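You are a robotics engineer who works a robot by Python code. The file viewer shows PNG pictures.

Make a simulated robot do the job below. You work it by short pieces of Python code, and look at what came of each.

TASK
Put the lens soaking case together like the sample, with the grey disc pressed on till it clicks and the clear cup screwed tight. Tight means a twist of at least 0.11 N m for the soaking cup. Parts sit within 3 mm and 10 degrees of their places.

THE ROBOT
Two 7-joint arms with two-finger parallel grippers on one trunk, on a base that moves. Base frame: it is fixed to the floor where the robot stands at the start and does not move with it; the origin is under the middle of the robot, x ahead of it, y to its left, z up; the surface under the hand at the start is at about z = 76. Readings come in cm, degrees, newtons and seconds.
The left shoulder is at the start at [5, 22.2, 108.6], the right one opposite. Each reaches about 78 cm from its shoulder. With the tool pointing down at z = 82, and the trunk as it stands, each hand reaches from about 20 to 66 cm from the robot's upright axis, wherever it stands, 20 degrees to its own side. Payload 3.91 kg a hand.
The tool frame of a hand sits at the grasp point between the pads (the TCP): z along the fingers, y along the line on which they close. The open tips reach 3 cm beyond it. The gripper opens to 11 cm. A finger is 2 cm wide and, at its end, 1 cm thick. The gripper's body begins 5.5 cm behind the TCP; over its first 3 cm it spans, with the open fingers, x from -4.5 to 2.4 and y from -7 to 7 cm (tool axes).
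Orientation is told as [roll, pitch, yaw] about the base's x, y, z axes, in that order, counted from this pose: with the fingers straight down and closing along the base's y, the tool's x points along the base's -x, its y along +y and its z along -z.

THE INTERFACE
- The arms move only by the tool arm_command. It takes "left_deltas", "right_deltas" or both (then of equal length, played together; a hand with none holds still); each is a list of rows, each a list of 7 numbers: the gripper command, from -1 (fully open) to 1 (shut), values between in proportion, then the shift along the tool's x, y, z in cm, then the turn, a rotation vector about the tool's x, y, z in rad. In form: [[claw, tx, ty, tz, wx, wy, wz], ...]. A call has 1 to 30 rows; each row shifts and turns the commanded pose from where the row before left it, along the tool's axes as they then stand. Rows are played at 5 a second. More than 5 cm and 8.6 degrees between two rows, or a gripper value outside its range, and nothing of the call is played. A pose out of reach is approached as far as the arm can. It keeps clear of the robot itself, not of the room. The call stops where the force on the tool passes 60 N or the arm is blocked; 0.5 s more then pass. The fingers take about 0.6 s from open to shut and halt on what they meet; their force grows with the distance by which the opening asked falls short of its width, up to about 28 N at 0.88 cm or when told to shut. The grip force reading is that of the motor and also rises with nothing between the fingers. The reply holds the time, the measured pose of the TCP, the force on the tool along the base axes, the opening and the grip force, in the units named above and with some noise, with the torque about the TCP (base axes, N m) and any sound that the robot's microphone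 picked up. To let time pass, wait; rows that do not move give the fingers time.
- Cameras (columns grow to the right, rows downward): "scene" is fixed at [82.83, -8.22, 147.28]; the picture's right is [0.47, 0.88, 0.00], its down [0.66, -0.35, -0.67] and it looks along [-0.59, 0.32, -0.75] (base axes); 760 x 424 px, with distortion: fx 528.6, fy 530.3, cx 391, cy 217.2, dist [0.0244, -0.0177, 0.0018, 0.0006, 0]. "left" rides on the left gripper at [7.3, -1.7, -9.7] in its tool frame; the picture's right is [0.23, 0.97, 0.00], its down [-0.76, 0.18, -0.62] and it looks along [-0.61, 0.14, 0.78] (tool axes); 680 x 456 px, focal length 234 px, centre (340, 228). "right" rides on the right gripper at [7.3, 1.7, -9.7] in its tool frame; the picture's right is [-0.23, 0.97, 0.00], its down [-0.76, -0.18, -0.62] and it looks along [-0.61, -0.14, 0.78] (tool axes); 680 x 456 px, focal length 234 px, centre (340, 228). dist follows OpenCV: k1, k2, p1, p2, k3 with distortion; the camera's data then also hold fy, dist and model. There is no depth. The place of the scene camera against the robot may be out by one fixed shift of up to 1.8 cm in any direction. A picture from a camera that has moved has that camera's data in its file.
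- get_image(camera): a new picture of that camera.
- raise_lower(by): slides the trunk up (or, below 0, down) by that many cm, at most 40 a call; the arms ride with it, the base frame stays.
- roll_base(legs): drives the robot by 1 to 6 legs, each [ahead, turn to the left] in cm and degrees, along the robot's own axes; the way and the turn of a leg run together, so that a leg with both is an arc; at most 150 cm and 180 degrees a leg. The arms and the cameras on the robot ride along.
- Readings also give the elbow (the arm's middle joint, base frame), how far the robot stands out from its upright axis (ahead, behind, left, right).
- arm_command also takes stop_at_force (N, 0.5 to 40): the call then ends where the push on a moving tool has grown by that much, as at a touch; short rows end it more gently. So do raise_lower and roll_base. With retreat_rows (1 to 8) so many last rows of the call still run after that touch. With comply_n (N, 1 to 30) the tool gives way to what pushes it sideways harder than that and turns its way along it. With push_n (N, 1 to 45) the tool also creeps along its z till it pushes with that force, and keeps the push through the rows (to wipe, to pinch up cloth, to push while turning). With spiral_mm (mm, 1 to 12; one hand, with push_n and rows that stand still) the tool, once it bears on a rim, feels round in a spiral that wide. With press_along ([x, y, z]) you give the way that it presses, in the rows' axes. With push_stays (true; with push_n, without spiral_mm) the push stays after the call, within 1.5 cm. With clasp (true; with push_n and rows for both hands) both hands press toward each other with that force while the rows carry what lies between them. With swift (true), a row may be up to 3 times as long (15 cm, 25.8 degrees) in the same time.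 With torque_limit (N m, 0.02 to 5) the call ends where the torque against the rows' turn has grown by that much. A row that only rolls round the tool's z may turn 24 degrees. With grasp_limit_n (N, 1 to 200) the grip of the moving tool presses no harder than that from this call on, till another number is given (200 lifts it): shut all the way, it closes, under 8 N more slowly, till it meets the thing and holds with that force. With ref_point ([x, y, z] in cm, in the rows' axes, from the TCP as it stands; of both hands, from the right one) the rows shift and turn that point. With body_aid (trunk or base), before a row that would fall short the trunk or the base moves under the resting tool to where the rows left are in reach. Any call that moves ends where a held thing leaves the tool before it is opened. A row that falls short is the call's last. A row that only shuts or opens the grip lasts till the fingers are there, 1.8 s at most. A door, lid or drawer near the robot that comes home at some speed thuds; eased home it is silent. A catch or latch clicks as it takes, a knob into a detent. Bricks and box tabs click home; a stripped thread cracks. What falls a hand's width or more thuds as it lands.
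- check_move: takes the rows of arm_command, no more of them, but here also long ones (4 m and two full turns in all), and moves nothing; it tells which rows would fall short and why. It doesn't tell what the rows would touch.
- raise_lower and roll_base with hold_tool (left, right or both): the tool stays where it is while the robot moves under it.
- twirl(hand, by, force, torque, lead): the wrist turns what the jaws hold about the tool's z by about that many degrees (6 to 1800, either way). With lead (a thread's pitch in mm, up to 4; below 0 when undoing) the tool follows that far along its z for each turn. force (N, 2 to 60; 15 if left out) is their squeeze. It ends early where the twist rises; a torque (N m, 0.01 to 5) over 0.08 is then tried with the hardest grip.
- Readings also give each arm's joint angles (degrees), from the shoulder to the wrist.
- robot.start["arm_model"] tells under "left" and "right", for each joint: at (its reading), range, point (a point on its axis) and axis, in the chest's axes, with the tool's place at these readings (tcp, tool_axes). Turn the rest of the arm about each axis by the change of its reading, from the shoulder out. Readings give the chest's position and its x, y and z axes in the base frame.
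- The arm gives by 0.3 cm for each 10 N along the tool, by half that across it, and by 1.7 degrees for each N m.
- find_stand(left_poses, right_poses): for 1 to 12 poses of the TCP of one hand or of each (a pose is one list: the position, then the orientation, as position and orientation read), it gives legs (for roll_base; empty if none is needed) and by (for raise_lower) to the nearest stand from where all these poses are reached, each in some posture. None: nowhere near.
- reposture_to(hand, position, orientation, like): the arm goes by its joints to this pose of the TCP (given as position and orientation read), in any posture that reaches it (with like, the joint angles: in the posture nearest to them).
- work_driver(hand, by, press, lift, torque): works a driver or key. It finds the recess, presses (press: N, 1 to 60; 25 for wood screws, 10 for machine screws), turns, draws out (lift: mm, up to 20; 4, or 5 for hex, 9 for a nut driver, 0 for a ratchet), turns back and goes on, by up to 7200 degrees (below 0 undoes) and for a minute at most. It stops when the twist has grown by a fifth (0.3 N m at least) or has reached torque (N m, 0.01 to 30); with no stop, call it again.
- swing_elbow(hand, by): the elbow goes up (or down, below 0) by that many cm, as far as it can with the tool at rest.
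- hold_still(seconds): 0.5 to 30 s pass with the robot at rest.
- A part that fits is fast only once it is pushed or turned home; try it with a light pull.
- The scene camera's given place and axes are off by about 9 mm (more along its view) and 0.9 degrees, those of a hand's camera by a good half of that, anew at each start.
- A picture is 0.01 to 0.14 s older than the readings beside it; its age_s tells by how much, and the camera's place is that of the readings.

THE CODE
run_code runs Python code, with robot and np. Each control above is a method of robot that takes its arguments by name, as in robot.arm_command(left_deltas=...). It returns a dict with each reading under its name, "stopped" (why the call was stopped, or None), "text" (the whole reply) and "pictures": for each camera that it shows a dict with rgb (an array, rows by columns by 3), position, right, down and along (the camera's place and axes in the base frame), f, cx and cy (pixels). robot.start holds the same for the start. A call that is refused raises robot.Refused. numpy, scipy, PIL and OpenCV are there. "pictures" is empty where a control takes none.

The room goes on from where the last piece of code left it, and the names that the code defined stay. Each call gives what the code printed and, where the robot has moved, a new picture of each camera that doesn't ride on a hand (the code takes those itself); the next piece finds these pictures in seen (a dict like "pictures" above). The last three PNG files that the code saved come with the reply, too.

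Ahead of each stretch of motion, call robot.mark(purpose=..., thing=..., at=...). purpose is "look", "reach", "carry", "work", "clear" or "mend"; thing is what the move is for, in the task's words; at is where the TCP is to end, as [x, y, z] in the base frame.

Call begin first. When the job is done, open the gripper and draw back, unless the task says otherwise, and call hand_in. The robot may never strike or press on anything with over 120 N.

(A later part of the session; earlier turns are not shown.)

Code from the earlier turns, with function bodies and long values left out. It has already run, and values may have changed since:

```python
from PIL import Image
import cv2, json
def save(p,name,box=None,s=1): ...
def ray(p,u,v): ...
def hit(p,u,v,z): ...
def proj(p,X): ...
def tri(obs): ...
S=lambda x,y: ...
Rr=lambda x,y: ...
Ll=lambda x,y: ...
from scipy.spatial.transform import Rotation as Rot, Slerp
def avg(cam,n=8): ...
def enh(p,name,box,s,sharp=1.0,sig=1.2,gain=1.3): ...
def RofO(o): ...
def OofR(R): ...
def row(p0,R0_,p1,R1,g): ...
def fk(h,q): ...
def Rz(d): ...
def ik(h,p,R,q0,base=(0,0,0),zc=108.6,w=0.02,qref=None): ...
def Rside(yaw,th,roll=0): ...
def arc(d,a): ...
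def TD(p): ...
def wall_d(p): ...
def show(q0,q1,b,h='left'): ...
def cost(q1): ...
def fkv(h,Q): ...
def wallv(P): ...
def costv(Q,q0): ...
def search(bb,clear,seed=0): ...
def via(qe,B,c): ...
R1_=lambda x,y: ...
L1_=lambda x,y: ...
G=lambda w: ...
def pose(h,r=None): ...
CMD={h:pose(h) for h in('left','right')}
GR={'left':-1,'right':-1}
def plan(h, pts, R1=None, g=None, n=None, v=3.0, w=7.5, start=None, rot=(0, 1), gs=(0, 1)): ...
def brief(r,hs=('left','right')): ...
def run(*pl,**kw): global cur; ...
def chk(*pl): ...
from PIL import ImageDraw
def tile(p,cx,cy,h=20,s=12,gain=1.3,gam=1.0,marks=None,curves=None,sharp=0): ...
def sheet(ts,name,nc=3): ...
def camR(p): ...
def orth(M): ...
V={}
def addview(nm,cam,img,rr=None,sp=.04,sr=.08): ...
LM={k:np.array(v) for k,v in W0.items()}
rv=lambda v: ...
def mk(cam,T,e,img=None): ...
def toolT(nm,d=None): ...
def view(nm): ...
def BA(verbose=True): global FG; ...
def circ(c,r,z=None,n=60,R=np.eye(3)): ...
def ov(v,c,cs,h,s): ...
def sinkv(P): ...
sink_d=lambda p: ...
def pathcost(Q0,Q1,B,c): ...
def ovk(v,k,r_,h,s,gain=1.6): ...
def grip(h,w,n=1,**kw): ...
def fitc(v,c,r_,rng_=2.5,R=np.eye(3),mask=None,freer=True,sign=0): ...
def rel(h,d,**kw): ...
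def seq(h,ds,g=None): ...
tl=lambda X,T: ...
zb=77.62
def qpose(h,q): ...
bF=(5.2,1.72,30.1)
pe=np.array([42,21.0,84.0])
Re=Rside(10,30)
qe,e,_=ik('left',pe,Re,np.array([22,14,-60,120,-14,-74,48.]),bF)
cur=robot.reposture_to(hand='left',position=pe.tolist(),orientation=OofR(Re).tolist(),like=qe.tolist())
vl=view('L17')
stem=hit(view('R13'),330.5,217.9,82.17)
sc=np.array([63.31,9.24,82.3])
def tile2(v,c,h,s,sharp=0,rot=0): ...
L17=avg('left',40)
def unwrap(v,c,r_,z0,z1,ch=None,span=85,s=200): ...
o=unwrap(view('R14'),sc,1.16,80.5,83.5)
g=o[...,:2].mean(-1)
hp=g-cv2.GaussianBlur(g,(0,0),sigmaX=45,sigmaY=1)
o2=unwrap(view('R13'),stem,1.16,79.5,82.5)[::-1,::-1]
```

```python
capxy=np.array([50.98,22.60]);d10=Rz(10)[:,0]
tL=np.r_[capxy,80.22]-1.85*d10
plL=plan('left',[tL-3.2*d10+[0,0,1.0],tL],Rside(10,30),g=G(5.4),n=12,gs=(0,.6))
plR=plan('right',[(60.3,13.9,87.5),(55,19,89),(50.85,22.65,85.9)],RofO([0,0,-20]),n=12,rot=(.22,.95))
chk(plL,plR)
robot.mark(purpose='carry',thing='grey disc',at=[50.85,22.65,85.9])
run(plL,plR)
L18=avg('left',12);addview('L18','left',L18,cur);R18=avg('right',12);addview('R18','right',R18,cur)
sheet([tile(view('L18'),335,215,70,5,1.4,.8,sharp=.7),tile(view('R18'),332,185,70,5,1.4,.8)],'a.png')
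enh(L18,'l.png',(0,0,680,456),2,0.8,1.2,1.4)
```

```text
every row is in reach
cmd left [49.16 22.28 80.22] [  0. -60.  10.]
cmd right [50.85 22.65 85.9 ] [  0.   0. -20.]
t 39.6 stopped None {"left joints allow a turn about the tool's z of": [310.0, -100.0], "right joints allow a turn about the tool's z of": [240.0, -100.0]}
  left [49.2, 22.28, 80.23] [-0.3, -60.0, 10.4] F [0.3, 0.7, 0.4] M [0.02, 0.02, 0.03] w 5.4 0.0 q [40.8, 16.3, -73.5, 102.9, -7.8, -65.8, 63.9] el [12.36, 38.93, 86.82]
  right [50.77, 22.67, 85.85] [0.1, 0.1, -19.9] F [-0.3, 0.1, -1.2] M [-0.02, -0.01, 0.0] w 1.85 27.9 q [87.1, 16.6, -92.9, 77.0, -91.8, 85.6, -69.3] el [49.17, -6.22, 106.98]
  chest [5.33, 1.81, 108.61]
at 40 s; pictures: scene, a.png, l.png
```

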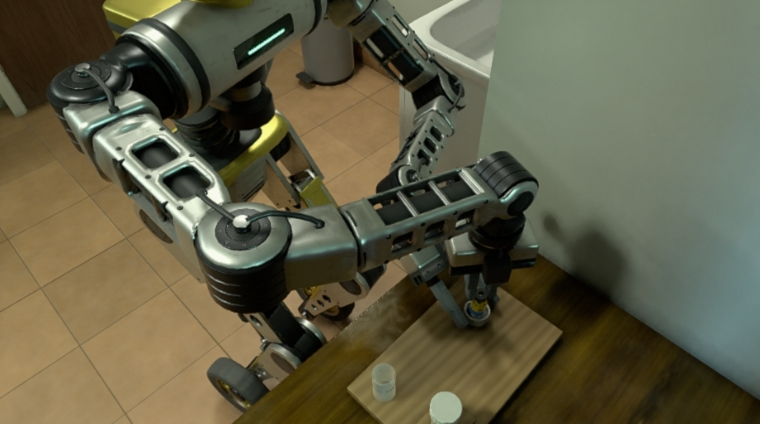

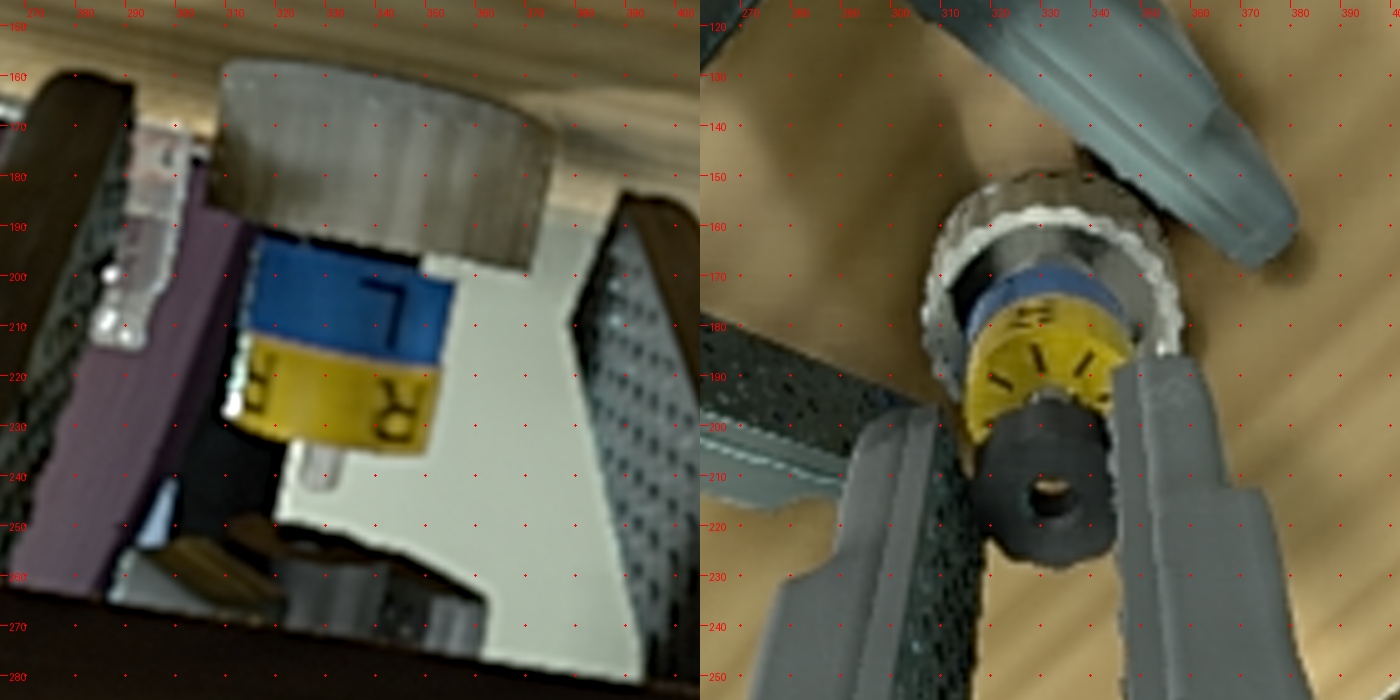

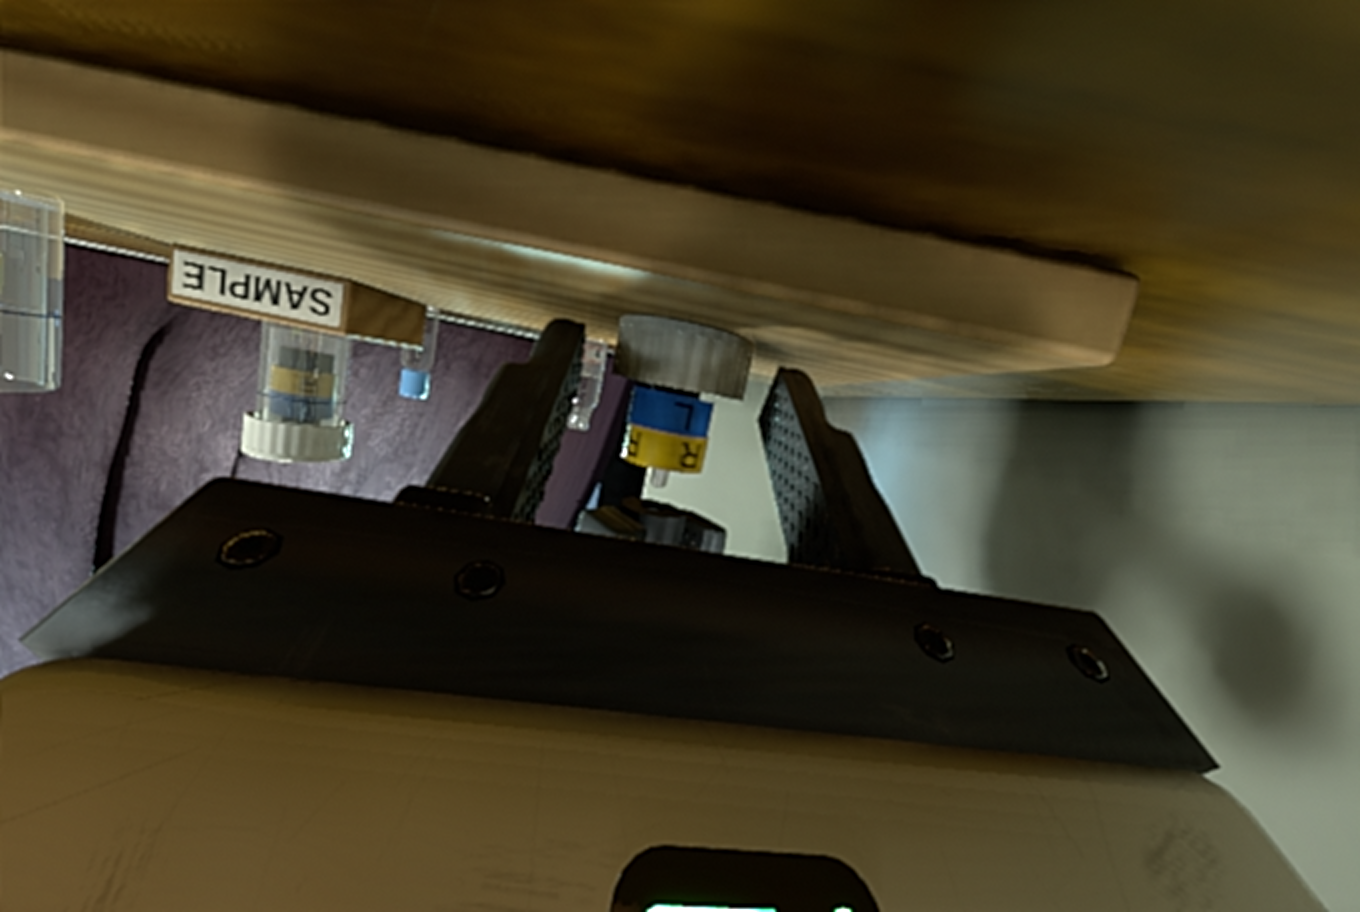

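```python
L18=avg('left',60);V['L18']['img']=L18;vl=view('L18')
sheet([tile2(vl,sc,40,8,1.0),tile2(vl,sc,16,20,2.0),tile2(vl,np.r_[capxy,80.4],40,8,1.0).rotate(180)],'a.png',2)
```

```text
at 40 s; pictures: a.png
```

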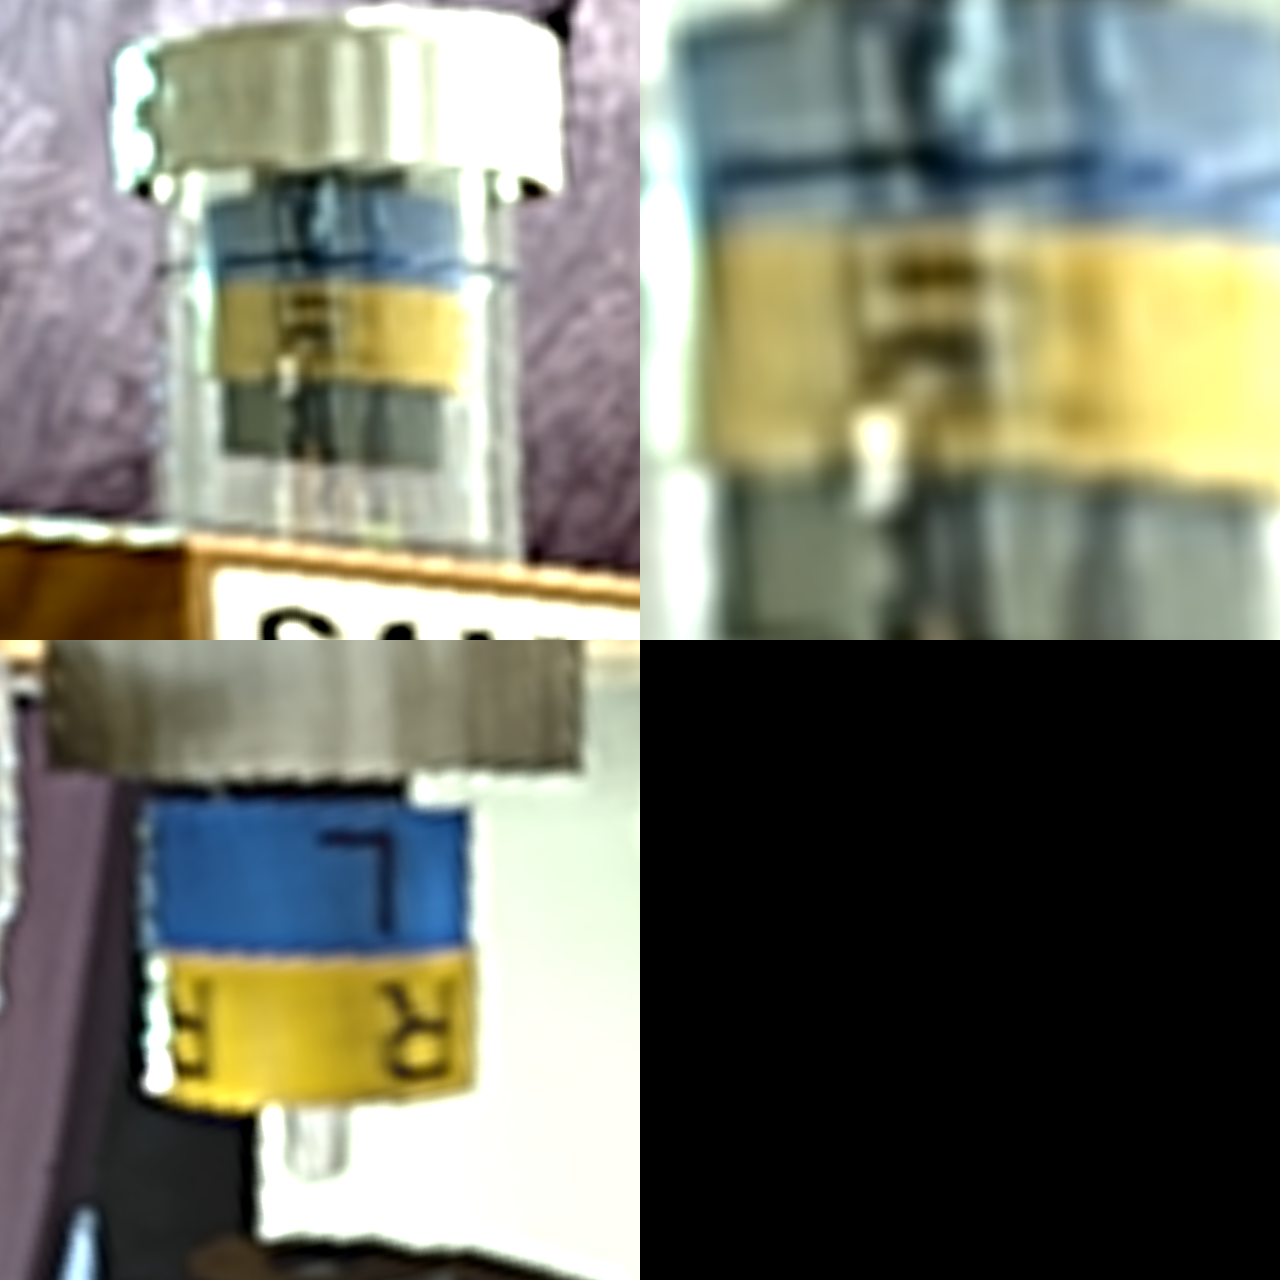

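```python
L18=avg('left',150);V['L18']['img']=L18;vl=view('L18')
sc2=np.r_[hit(vl,151.2,192.0,81.9)[:2],0]
# move the sample's axis sideways onto the observed middle of the yellow band
o_,d_=ray(vl,151.0,192.0);t_=((sc-o_)[:2]@d_[:2])/(d_[:2]@d_[:2]);sc2=o_+t_*d_;print(sc2)
o=unwrap(vl,sc2,1.16,80.6,84.0,span=70,s=150)
m=unwrap(vl,np.r_[capxy,0],1.16,78.8,82.2,span=70,s=150)
def nz(g): lo,hi=np.percentile(g,[1,99]);return Image.fromarray((np.clip((g-lo)/(hi-lo),0,1)*255).astype(np.uint8)).convert('RGB')
lum=o.mean(-1);yl=o[...,:2].mean(-1)-o[...,2]
def colsub(g,a,b): g=g[a:b].copy();g-=np.percentile(g,85,axis=0)[None];g-=np.median(g,axis=1)[:,None];return g
sheet([Image.fromarray(np.clip(o*1.9,0,255).astype(np.uint8)),nz(lum),nz(yl),Image.fromarray(np.clip(m*1.9,0,255).astype(np.uint8)),nz(np.vstack([colsub(lum,85,215),colsub(lum,235,365)])),tile(vl,152,196,16,14,1.9)],'a.png',3)
```

```text
[63.26  9.12 82.26]
at 40 s; pictures: a.png
```

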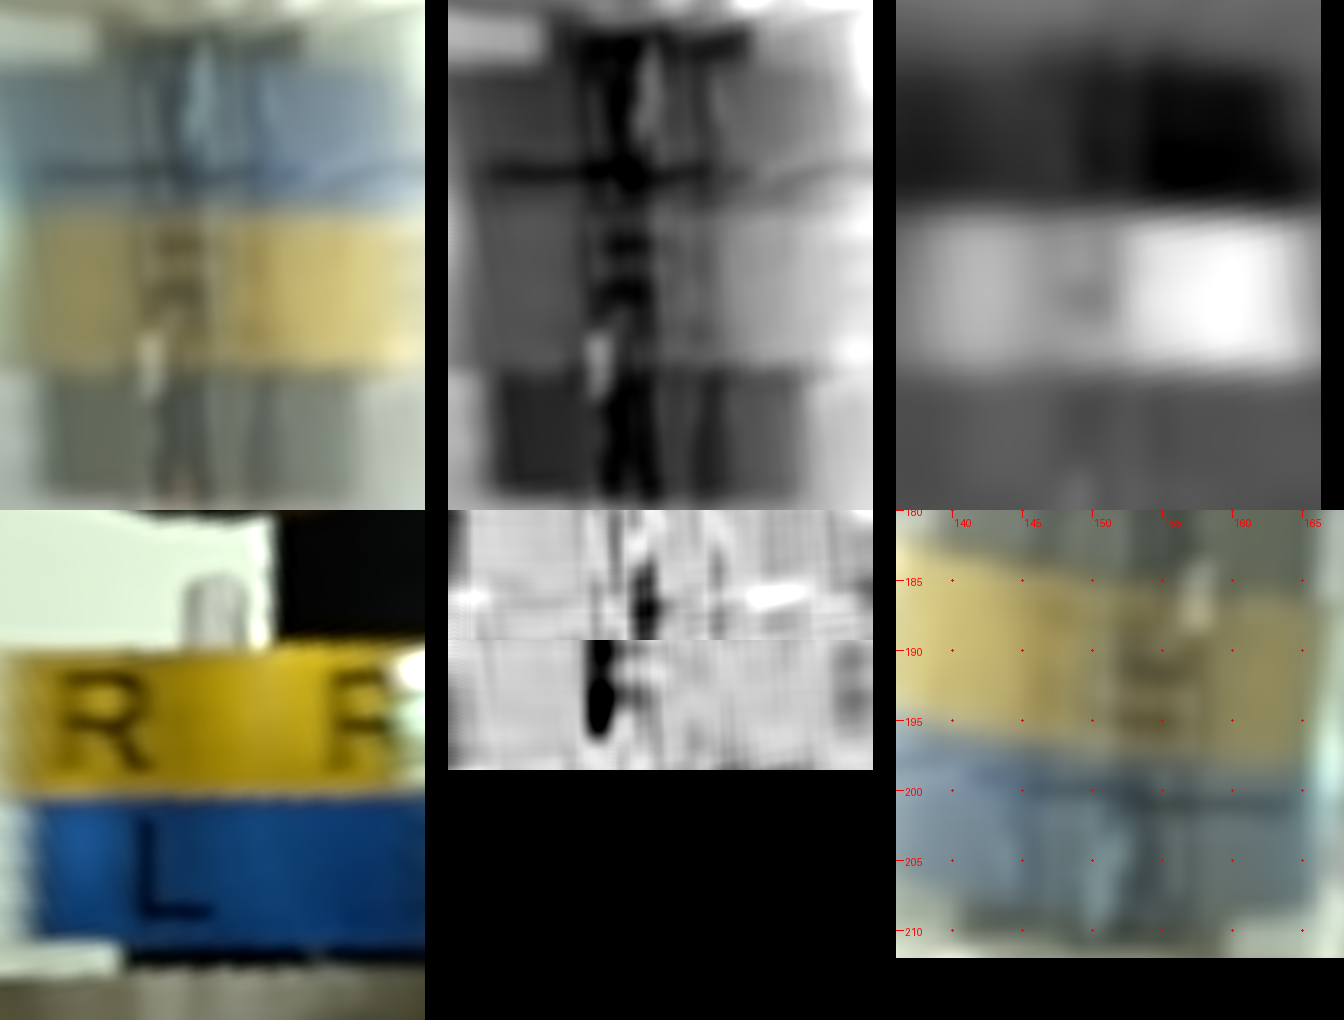

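```python
ts=[]
for nm,c,z0 in [('R9',(51.15,22.71),79.46),('R3',(51.96,9.79),77.62),('R3',(58.3,23.9),77.62),('R9',(58.31,23.88),77.62),('R2',(58.3,23.9),77.62),('R14',capxy,79.46),('R15',capxy,79.46),('P0',(58.3,23.9),77.62),('P0',(51.96,9.79),77.62)]:
    vv=view(nm);o=unwrap(vv,np.r_[c,0],1.16,z0-.2,z0+1.2,span=85,s=130);im=Image.fromarray(np.clip(o*1.8,0,255).astype(np.uint8))
    ImageDraw.Draw(im).text((3,3),nm+' az %.0f'%np.degrees(np.arctan2(*(vv['position'][:2]-c)[::-1])),fill='red');ts.append(im)
sheet(ts,'a.png',3)
```

```text
at 40 s; pictures: a.png
```

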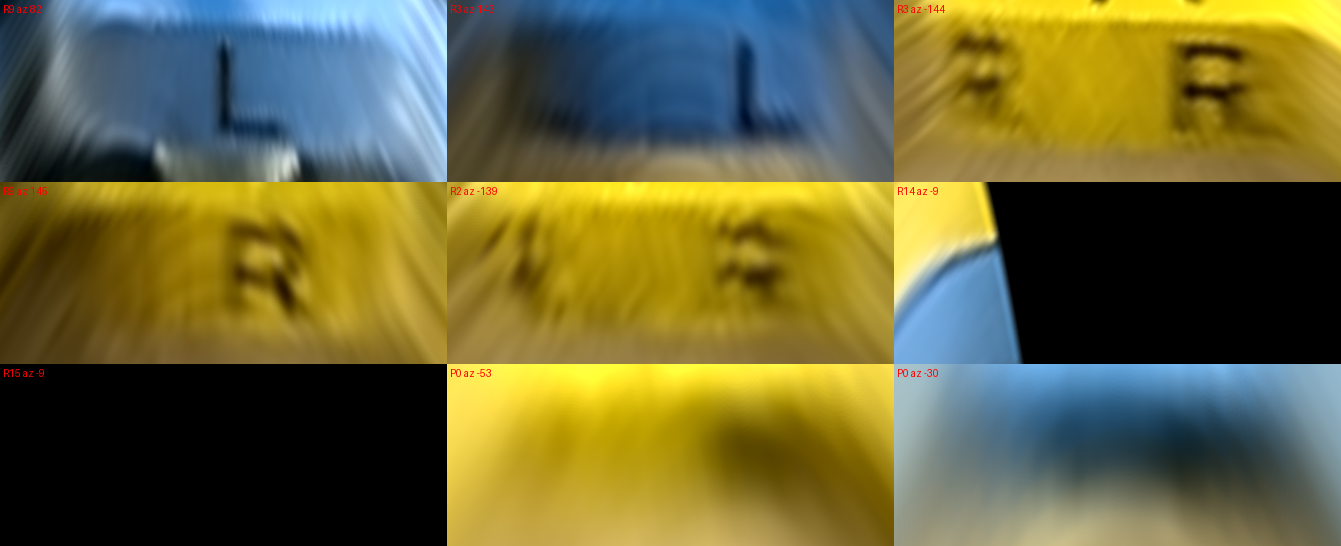

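```python
o=unwrap(vl,sc2,1.16,80.6,84.0,span=70,s=150).mean(-1);m=unwrap(vl,np.r_[capxy,0],1.16,78.8,82.2,span=70,s=150).mean(-1)
def tpl(y0,y1,x0,x1): t=m[y0:y1,x0:x1];t=1-t/np.percentile(t,90,axis=0).max();return t-np.percentile(t,10)
tR=tpl(150,278,40,170);tL_=tpl(298,426,115,245)
def score(t,ya):
    out=[]
    t=cv2.GaussianBlur(t,(0,0),sigmaX=9,sigmaY=7);y=np.linspace(-1,1,t.shape[0]);A=np.stack([y*0+1,y,y*y],1);Pm=np.eye(len(y))-A@np.linalg.pinv(A)
    for x0 in range(90,170,3):
        for dy in range(-8,9,2):
            a=Pm@o[ya+dy:ya+dy+t.shape[0],x0:x0+t.shape[1]];b_=Pm@t
            a=a-np.median(a,1)[:,None]*0;out.append(((a*b_).sum()/np.sqrt((a*a).sum()*(b_*b_).sum()),x0,dy))
    return max(out)
print('R upright',score(tR,226),'R inverted',score(tR[::-1,::-1].copy(),226))
print('profile',np.round(o[215:372:8,168:200].mean(1)-o[215:372:8,90:120].mean(1),1))
print('mine   ',np.round(m[140:292:8,80:115].mean(1)-m[140:292:8,170:200].mean(1),1))
print('blue   ',np.round(o[60:212:8,160:225].mean(1)-o[60:212:8,70:125].mean(1),1))
L17v=view('L17');o_,d_=ray(L17v,*proj(L17v,sc2)[0]);o17=unwrap(L17v,sc2,1.16,80.6,84.0,span=70,s=150)
sheet([Image.fromarray(np.clip(o17*1.5,0,255).astype(np.uint8)),nz(o17.mean(-1)[200:380])],'a.png')
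```

```text
R upright (np.float64(0.16173977632408904), 168, -8) R inverted (np.float64(0.3205997012571178), 162, 8)
profile [-10.3 -10.7 -14.2 -19.1 -20.8 -16.4 -12.8 -13.5 -18.3 -23.  -23.2 -19.3
 -14.2 -12.2 -11.  -10.5  -9.9  -9.9 -10.6 -11.1]
mine    [ 13.5   9.    1.  -20.7 -20.4  -0.    8.5   8.4  -2.9 -20.6 -18.1  -3.8
   2.3   4.9   5.2   5.3   6.7   8.4  10. ]
blue    [-12.7  -5.4  -1.4  -0.3  -0.6  -0.7  -0.1   0.5  -0.   -1.5  -4.2  -5.8
  -7.1  -6.7  -6.3  -7.7  -9.2  -7.9  -7.6]
at 40 s; pictures: a.png
```

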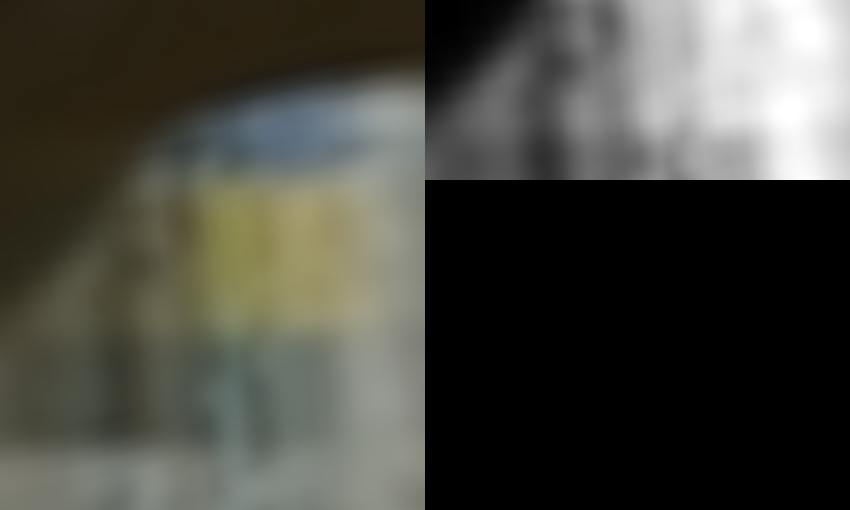

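```python
S_=np.array([57.2,17.0])
robot.mark(purpose='mend',thing='grey disc',at=[57.0,17.1,80.8])
plR=plan('right',[(54,19.8,86.6),(57.0,17.1,85),(57.0,17.1,81.15)],n=9)
plL=plan('left',[CMD['left'][0]],g=G(7.6),n=9,gs=(0,.5))
chk(plL,plR);run(plL,plR)
run(seq('right',[(0,0,-.15)]*4),stop_at_force=3)
R19=avg('right',8);addview('R19','right',R19,cur)
grip('right',3.3)
R20=avg('right',16);addview('R20','right',R20,cur);P20=avg('scene',12);addview('P20','scene',P20);L20=avg('left',12);addview('L20','left',L20,cur)
sheet([tile(view('R19'),332,212,30,8,2,.8),tile(view('R20'),332,212,30,8,2,.8),tile(view('P20'),*proj(view('P20'),np.r_[S_,78.4])[0],20,12,2,.8),tile(view('R20'),*proj(view('R20'),np.r_[capxy,81.4])[0],60,4,marks=proj(view('R20'),np.r_[capxy,82.17])),tile(view('L20'),*proj(view('L20'),np.r_[S_,78.4])[0],60,4,marks=proj(view('L20'),np.r_[S_,78.4]))],'a.png')
```

```text
every row is in reach
cmd left [49.16 22.28 80.22] [  0. -60.  10.]
cmd right [57.   17.1  81.15] [  0.   0. -20.]
t 41.8 stopped None {"left joints allow a turn about the tool's z of": [310.0, -100.0], "right joints allow a turn about the tool's z of": [250.0, -90.0]}
  left [49.17, 22.3, 80.23] [-0.3, -60.0, 10.4] F [0.0, -0.2, 0.3] M [0.0, 0.01, 0.0] w 7.62 0.0 q [40.8, 16.4, -73.5, 103.0, -7.8, -65.8, 63.9] el [12.36, 38.93, 86.82]
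  right [56.95, 17.16, 80.99] [0.0, 0.0, -20.1] F [1.2, 0.5, -0.1] M [-0.01, 0.01, 0.02] w 1.85 28.1 q [82.5, 25.2, -94.6, 74.3, -94.4, 80.6, -80.0] el [49.81, -10.43, 105.05]
  chest [5.33, 1.81, 108.61]
cmd right [57.   17.1  80.55] [  0.   0. -20.]
t 43.3 stopped stopped in row 4 (right hand): the force on the tool changed by as much as was asked; the commanded pose now lies on the row's line, as far along as the tool got {"right joints allow a turn about the tool's z of": [250.0, -90.0], 'stopped in row 4 (right hand)': "the force on the tool changed by as much as was asked; the commanded pose now lies on the row's line, as far along as the tool got"}
  right [57.06, 17.01, 80.81] [0.0, 0.0, -20.1] F [-0.9, -0.4, -0.1] M [-0.03, -0.03, 0.03] w 1.85 27.8 q [82.2, 25.2, -94.7, 74.0, -94.6, 80.3, -80.2] el [49.94, -10.32, 104.77]
  chest [5.33, 1.81, 108.61]
cmd right [57.06 17.01 80.81] [  0.    0.  -20.1]
t 43.8 stopped None {'left_mean force': [0.12, 0.05, -0.34], 'right_mean force': [-0.18, 0.34, 0.05], "right joints allow a turn about the tool's z of": [250.0, -90.0]}
  right [57.06, 17.01, 80.81] [0.0, 0.0, -20.1] F [0.1, 0.0, -0.5] M [0.0, 0.0, 0.01] w 3.25 0.0 q [82.2, 25.2, -94.7, 74.0, -94.6, 80.3, -80.2] el [49.94, -10.32, 104.77]
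  chest [5.33, 1.81, 108.61]
at 44 s; pictures: scene, a.png
```

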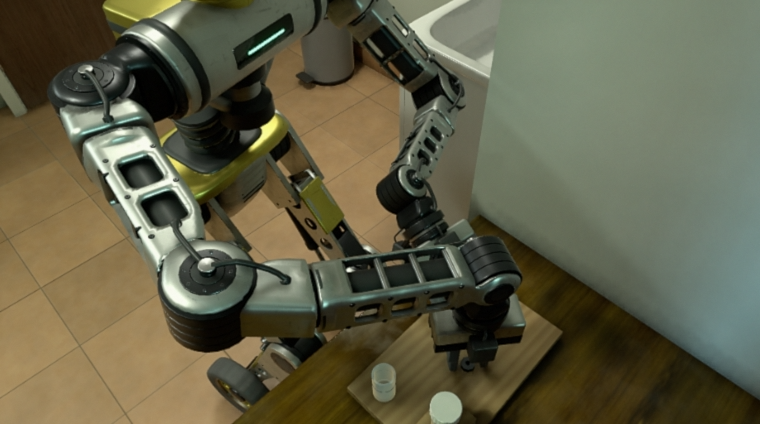

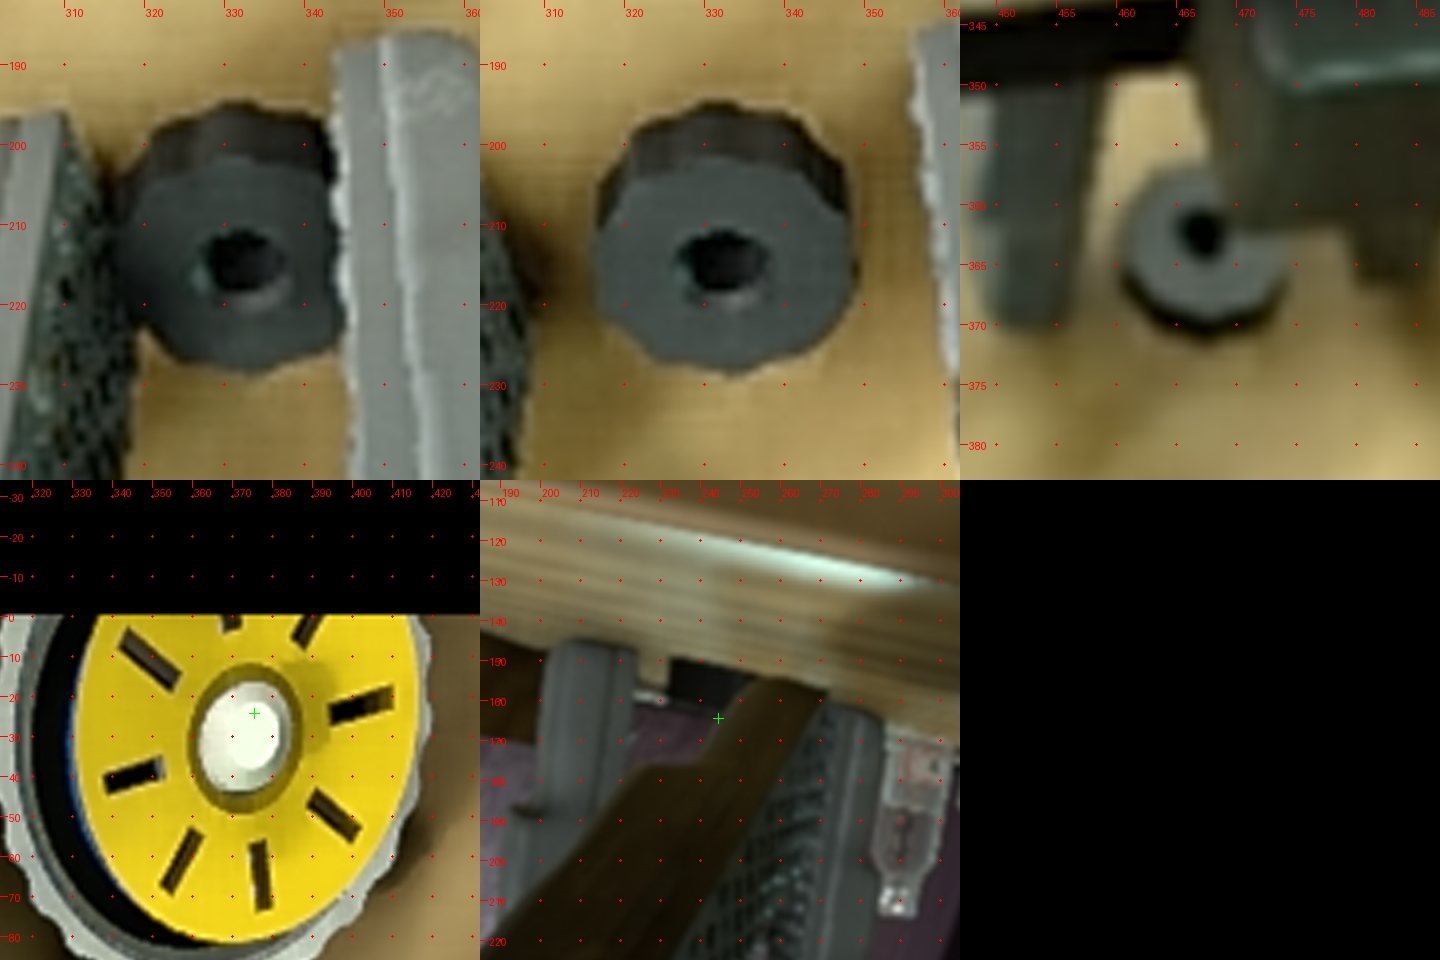

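```python
v20=view('R20');vp=view('P0')
print('grey',tri([(v20,332.4,215.3),(vp,467.2,362.8)]),hit(v20,332.4,215.3,78.45),hit(vp,467.2,362.8,78.45))
stem=hit(v20,375.3,28.6,82.17);print('stem',stem)
S_=hit(v20,332.4,215.3,78.45)[:2]
robot.mark(purpose='mend',thing='yellow basket',at=[stem[0],stem[1],83.9])
p0=CMD['right'][0];t=np.r_[stem[:2],83.9]
pl=plan('right',[(p0[0],p0[1],86.5),(t[0]+.3,t[1]-.3,88.5),t],RofO([0,0,-20]),g=G(3.4),v=2.2);chk(pl);run(pl)
R21=avg('right',8);addview('R21','right',R21,cur);v=view('R21')
cy=fitc(v,np.r_[stem[:2],81.46],1.16);print(cy,tl(cy[0],toolT('R21')))
enh(R20,'r.png',(0,0,680,456),2,0.3,1.2,1.3)
sheet([tile(v,332,200,50,7,curves=[proj(v,circ(cy[0],cy[1]))])],'a.png')
```

```text
grey (array([57.28, 16.98, 78.54]), [0.01, 0.01]) [57.32 16.93 78.45] [57.25 17.03 78.45]
stem [51.05 22.56 82.17]
every row is in reach
cmd right [51.05 22.56 83.9 ] [  0.   0. -20.]
t 45.7 stopped None {"right joints allow a turn about the tool's z of": [240.0, -100.0]}
  right [51.09, 22.64, 83.9] [-0.1, -0.1, -20.2] F [0.1, -0.6, 0.0] M [0.0, -0.02, 0.01] w 3.25 0.0 q [84.8, 16.5, -93.4, 76.1, -93.6, 84.1, -69.8] el [48.99, -5.93, 105.8]
  chest [5.33, 1.81, 108.61]
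(array([51.05, 22.71, 81.46]), np.float64(1.1621552920119174), array([331.63, 209.87]), np.float64(0.007175153079586716)) [0.06 0.05 2.44]
at 46 s; pictures: scene, r.png, a.png
```

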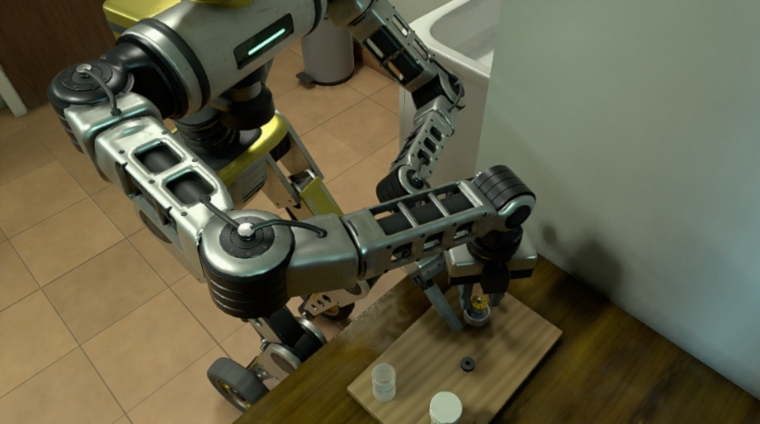

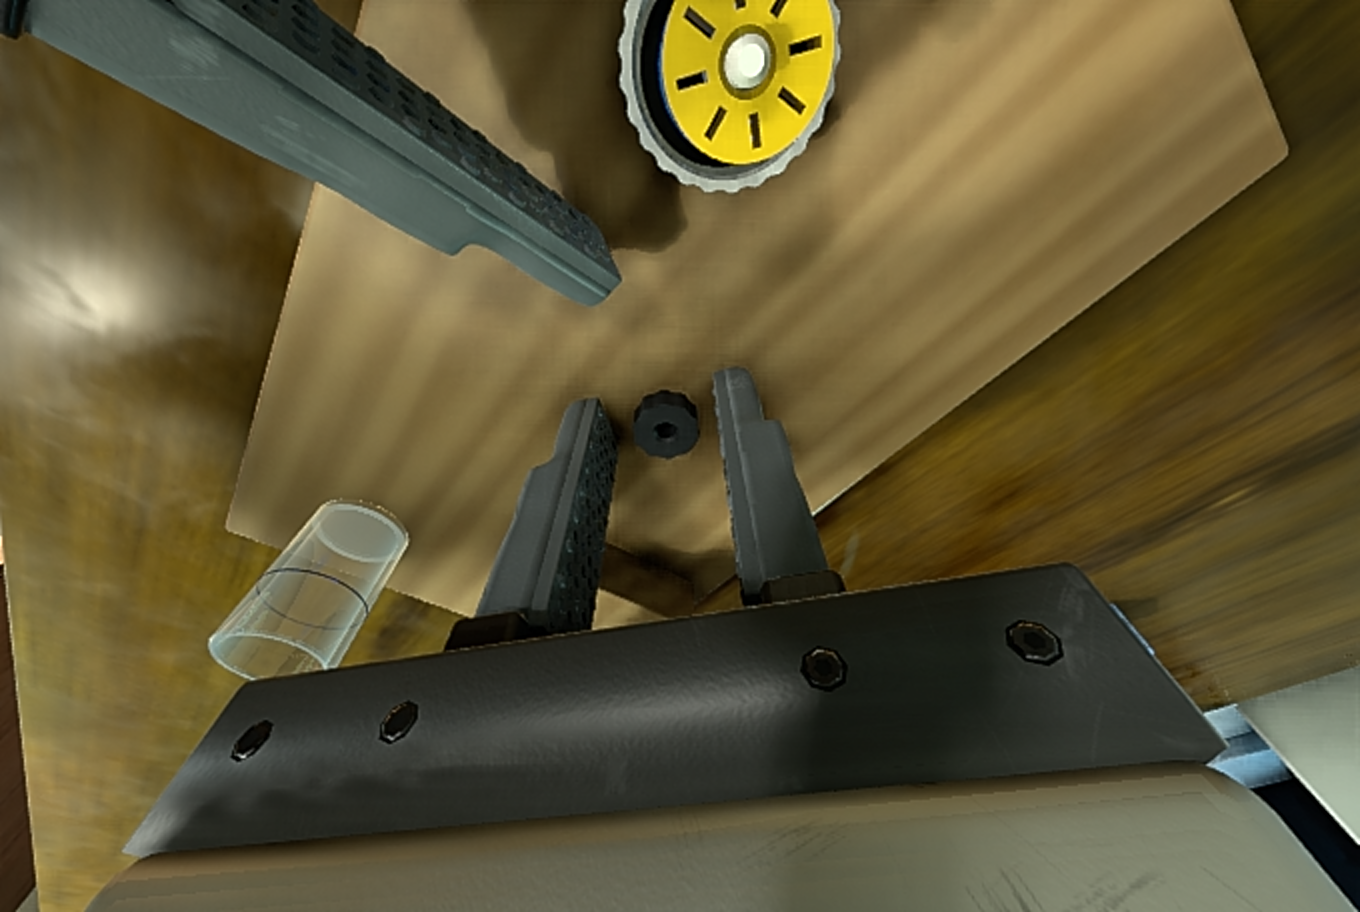

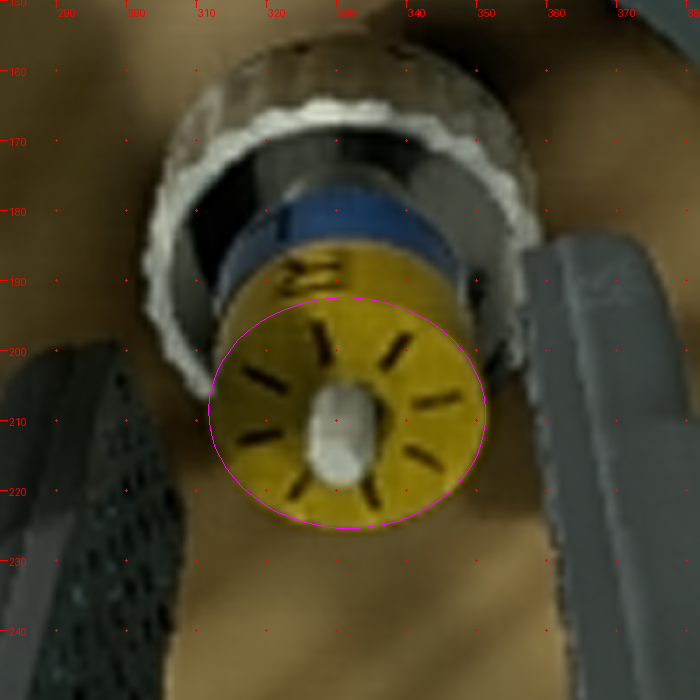

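```python
from scipy.interpolate import PchipInterpolator
def path(h,pts,R1=None,g=None,n=None,v=2.4,w=7.5,rot=(0,1),gs=(0,1),rad=1.5):
    # polyline with rounded corners
    p0,R0_=CMD[h];C=np.vstack([p0,np.array(pts,float)]);P=[C[0]]
    for i in range(1,len(C)-1):
        a,b_,c_=C[i-1:i+2];la=np.linalg.norm(a-b_);lc=np.linalg.norm(c_-b_);ri=rad[i-1] if np.ndim(rad) else (rad,rad)
        A=b_+(a-b_)/la*min(ri[0],la*(1 if i==1 else .5));Cc=b_+(c_-b_)/lc*min(ri[1],lc*(1 if i==len(C)-2 else .5))
        P+=[(1-t)**2*A+2*t*(1-t)*b_+t*t*Cc for t in np.linspace(0,1,20)]
    P=np.array(P+[C[-1]]);s=np.r_[0,np.cumsum(np.linalg.norm(np.diff(P,axis=0),axis=1))];L=s[-1];s/=L
    R1=R0_ if R1 is None else R1;g0=GR[h];g=g0 if g is None else g
    rv_=Rot.from_matrix(R0_.T@R1).as_rotvec() if not callable(R1) else np.zeros(3);ang=np.degrees(np.linalg.norm(rv_))
    if n is None: n=int(max(2,np.ceil(1.25*L/v),np.ceil(1.25*ang/w/(rot[1]-rot[0]))))
    u=np.arange(1,n+1)/n;a=.2;e=np.where(u<a,u*u/(2*a),np.where(u>1-a,1-a-(1-u)**2/(2*a),u-a/2))/(1-a)
    rows=[];pp,Rp=p0,R0_;cl=lambda x,r:np.clip((x-r[0])/(r[1]-r[0]),0,1);tr=[]
    for x in e:
        p=np.array([np.interp(x,s,P[:,j]) for j in range(3)]);R=R1(cl(x,rot)) if callable(R1) else R0_@Rot.from_rotvec(rv_*cl(x,rot)).as_matrix()
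        rows.append([float(z) for z in row(pp,Rp,p,R,g0+(g-g0)*cl(x,gs))]);pp,Rp=p,R;tr.append((p,R))
    return dict(h=h,rows=rows,end=(pp,Rp),g=g,tr=tr)
grip('right',None,grasp_limit_n=12);zp=(cur['right_position'][2]+83.9)/2
assert 2.0<cur['right_gripper_width']<2.5
S_=np.array([57.29,16.97]);p0=CMD['right'][0];t=np.r_[S_+[.04,-.04],82.35]
robot.mark(purpose='mend',thing='yellow basket',at=[t[0],t[1],81.9])
run(path('right',[(p0[0],p0[1],87.2),(t[0],t[1],87.2),t],v=1.9,rad=[(1.2,3),(3,3.5)]))
R22=avg('right',16);addview('R22','right',R22,cur);P22=avg('scene',12);addview('P22','scene',P22);L22=avg('left',12);addview('L22','left',L22,cur)
def stackview(Rn,Pn,Ln,ztop):
    v=view(Rn);c=np.r_[S_,ztop]
    return [tile(v,332,205,30,8,1.6,.8,marks=proj(v,c)),tile(view(Pn),*proj(vp,np.r_[S_,79])[0],20,12,2,.8,marks=proj(vp,c)),tile(view(Ln),*proj(view(Ln),np.r_[S_,79])[0],30,8,2,.7,marks=proj(view(Ln),c))]
zt=cur['right_position'][2]-(zp-81.48)
sheet(stackview('R22','P22','L22',zt)+[tile(view(k),*proj(view(k),LM[c])[0],12,20,marks=proj(view(k),LM[c])) for k in('R20','R22') for c in('c2','c3')],'a.png')
```

```text
cmd right [51.05 22.56 83.9 ] [  0.   0. -20.]
t 46.8 stopped None {'left_mean force': [-0.01, 0.33, 0.06], 'right_mean force': [0.2, -0.15, -0.03], "right joints allow a turn about the tool's z of": [240.0, -100.0]}
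  right [51.09, 22.64, 83.9] [0.1, 0.1, -19.9] F [0.0, 0.5, -0.5] M [-0.01, 0.02, 0.03] w 2.18 10.7 q [84.8, 16.5, -93.4, 76.2, -93.7, 84.0, -70.0] el [48.99, -5.93, 105.8]
  chest [5.33, 1.81, 108.61]
cmd right [57.33 16.93 82.35] [  0.   0. -20.]
t 49.2 stopped None {"right joints allow a turn about the tool's z of": [250.0, -90.0]}
  right [57.26, 17.06, 82.39] [0.2, 0.0, -20.1] F [0.3, -0.4, 0.5] M [-0.01, 0.0, -0.01] w 2.2 10.8 q [83.2, 25.6, -93.3, 74.3, -94.2, 82.2, -80.7] el [50.05, -10.88, 105.48]
  chest [5.33, 1.81, 108.61]
at 49 s; pictures: scene, a.png
```

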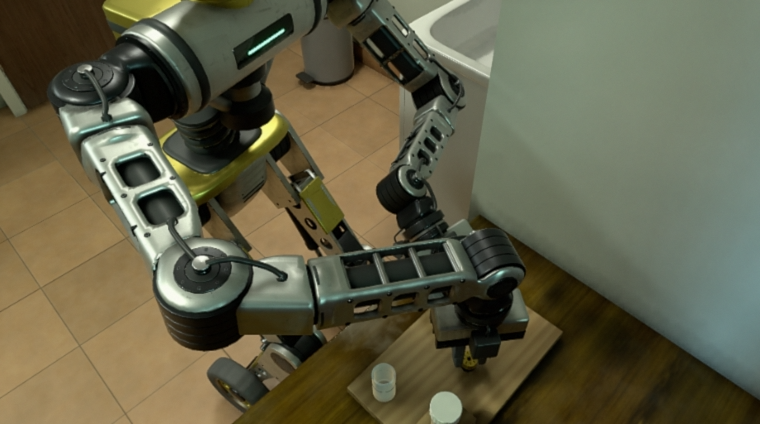

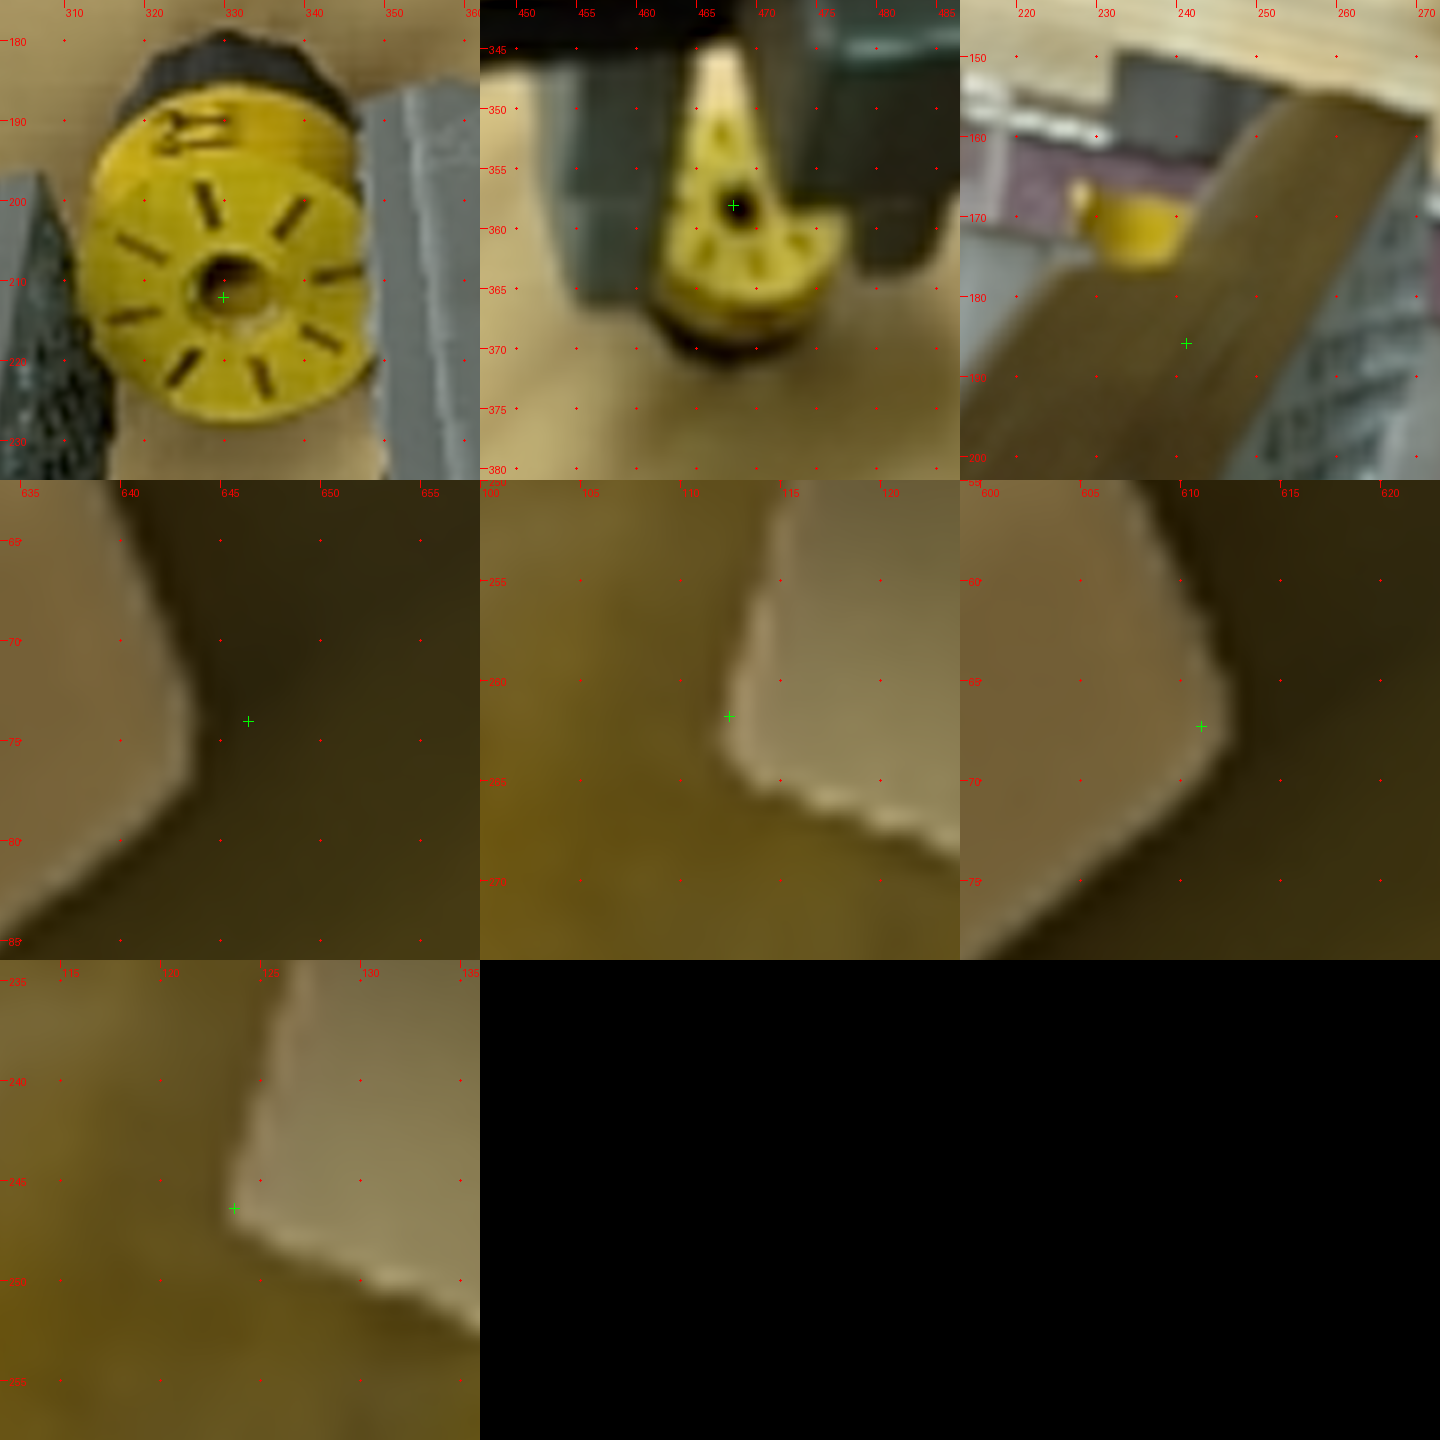

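```python
v=view('R22');zg=78.47
lobe=hit(v20,331.0,194.4,zb)-hit(v20,332.4,215.3,zg)
gc=hit(v,330.0,178.6,zb)-lobe
ch=fitc(v,hit(v,331.4,211.5,zt),1.16,mask=lambda u:u[:,0]<346);print(ch,zt)
need=(gc-ch[0])[:2];need2=(hit(vp,467.2,362.8,zg)-hit(vp,468.4,358.5,zt))[:2];print('need',need,need2)
d=(need+need2)/2
run(seq('right',[(d[0]*.7,d[1]*.7,-.15)]+[(0,0,-.15)]*4),stop_at_force=2.5)
R23=avg('right',16);addview('R23','right',R23,cur);P23=avg('scene',16);addview('P23','scene',P23);L23=avg('left',12);addview('L23','left',L23,cur)
sheet(stackview('R23','P23','L23',79.47),'a.png')
```

```text
(array([57.32, 17.06, 79.97]), np.float64(1.173691168448232), array([331.44, 211.84]), np.float64(0.007374731411324831)) 79.97
need [-0.06  0.01] [-0.09  0.05]
cmd right [57.28 16.95 81.6 ] [  0.   0. -20.]
t 50.8 stopped stopped in row 5 (right hand): the force on the tool changed by as much as was asked; the commanded pose now lies on the row's line, as far along as the tool got {"right joints allow a turn about the tool's z of": [250.0, -90.0], 'stopped in row 5 (right hand)': "the force on the tool changed by as much as was asked; the commanded pose now lies on the row's line, as far along as the tool got"}
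  right [57.31, 16.96, 81.85] [0.2, 0.0, -20.1] F [-0.1, -0.2, -0.2] M [0.0, 0.02, 0.0] w 2.2 10.4 q [82.8, 25.6, -93.5, 74.4, -94.5, 81.8, -80.6] el [50.12, -10.77, 104.8]
  chest [5.33, 1.81, 108.61]
at 51 s; pictures: scene, a.png
```

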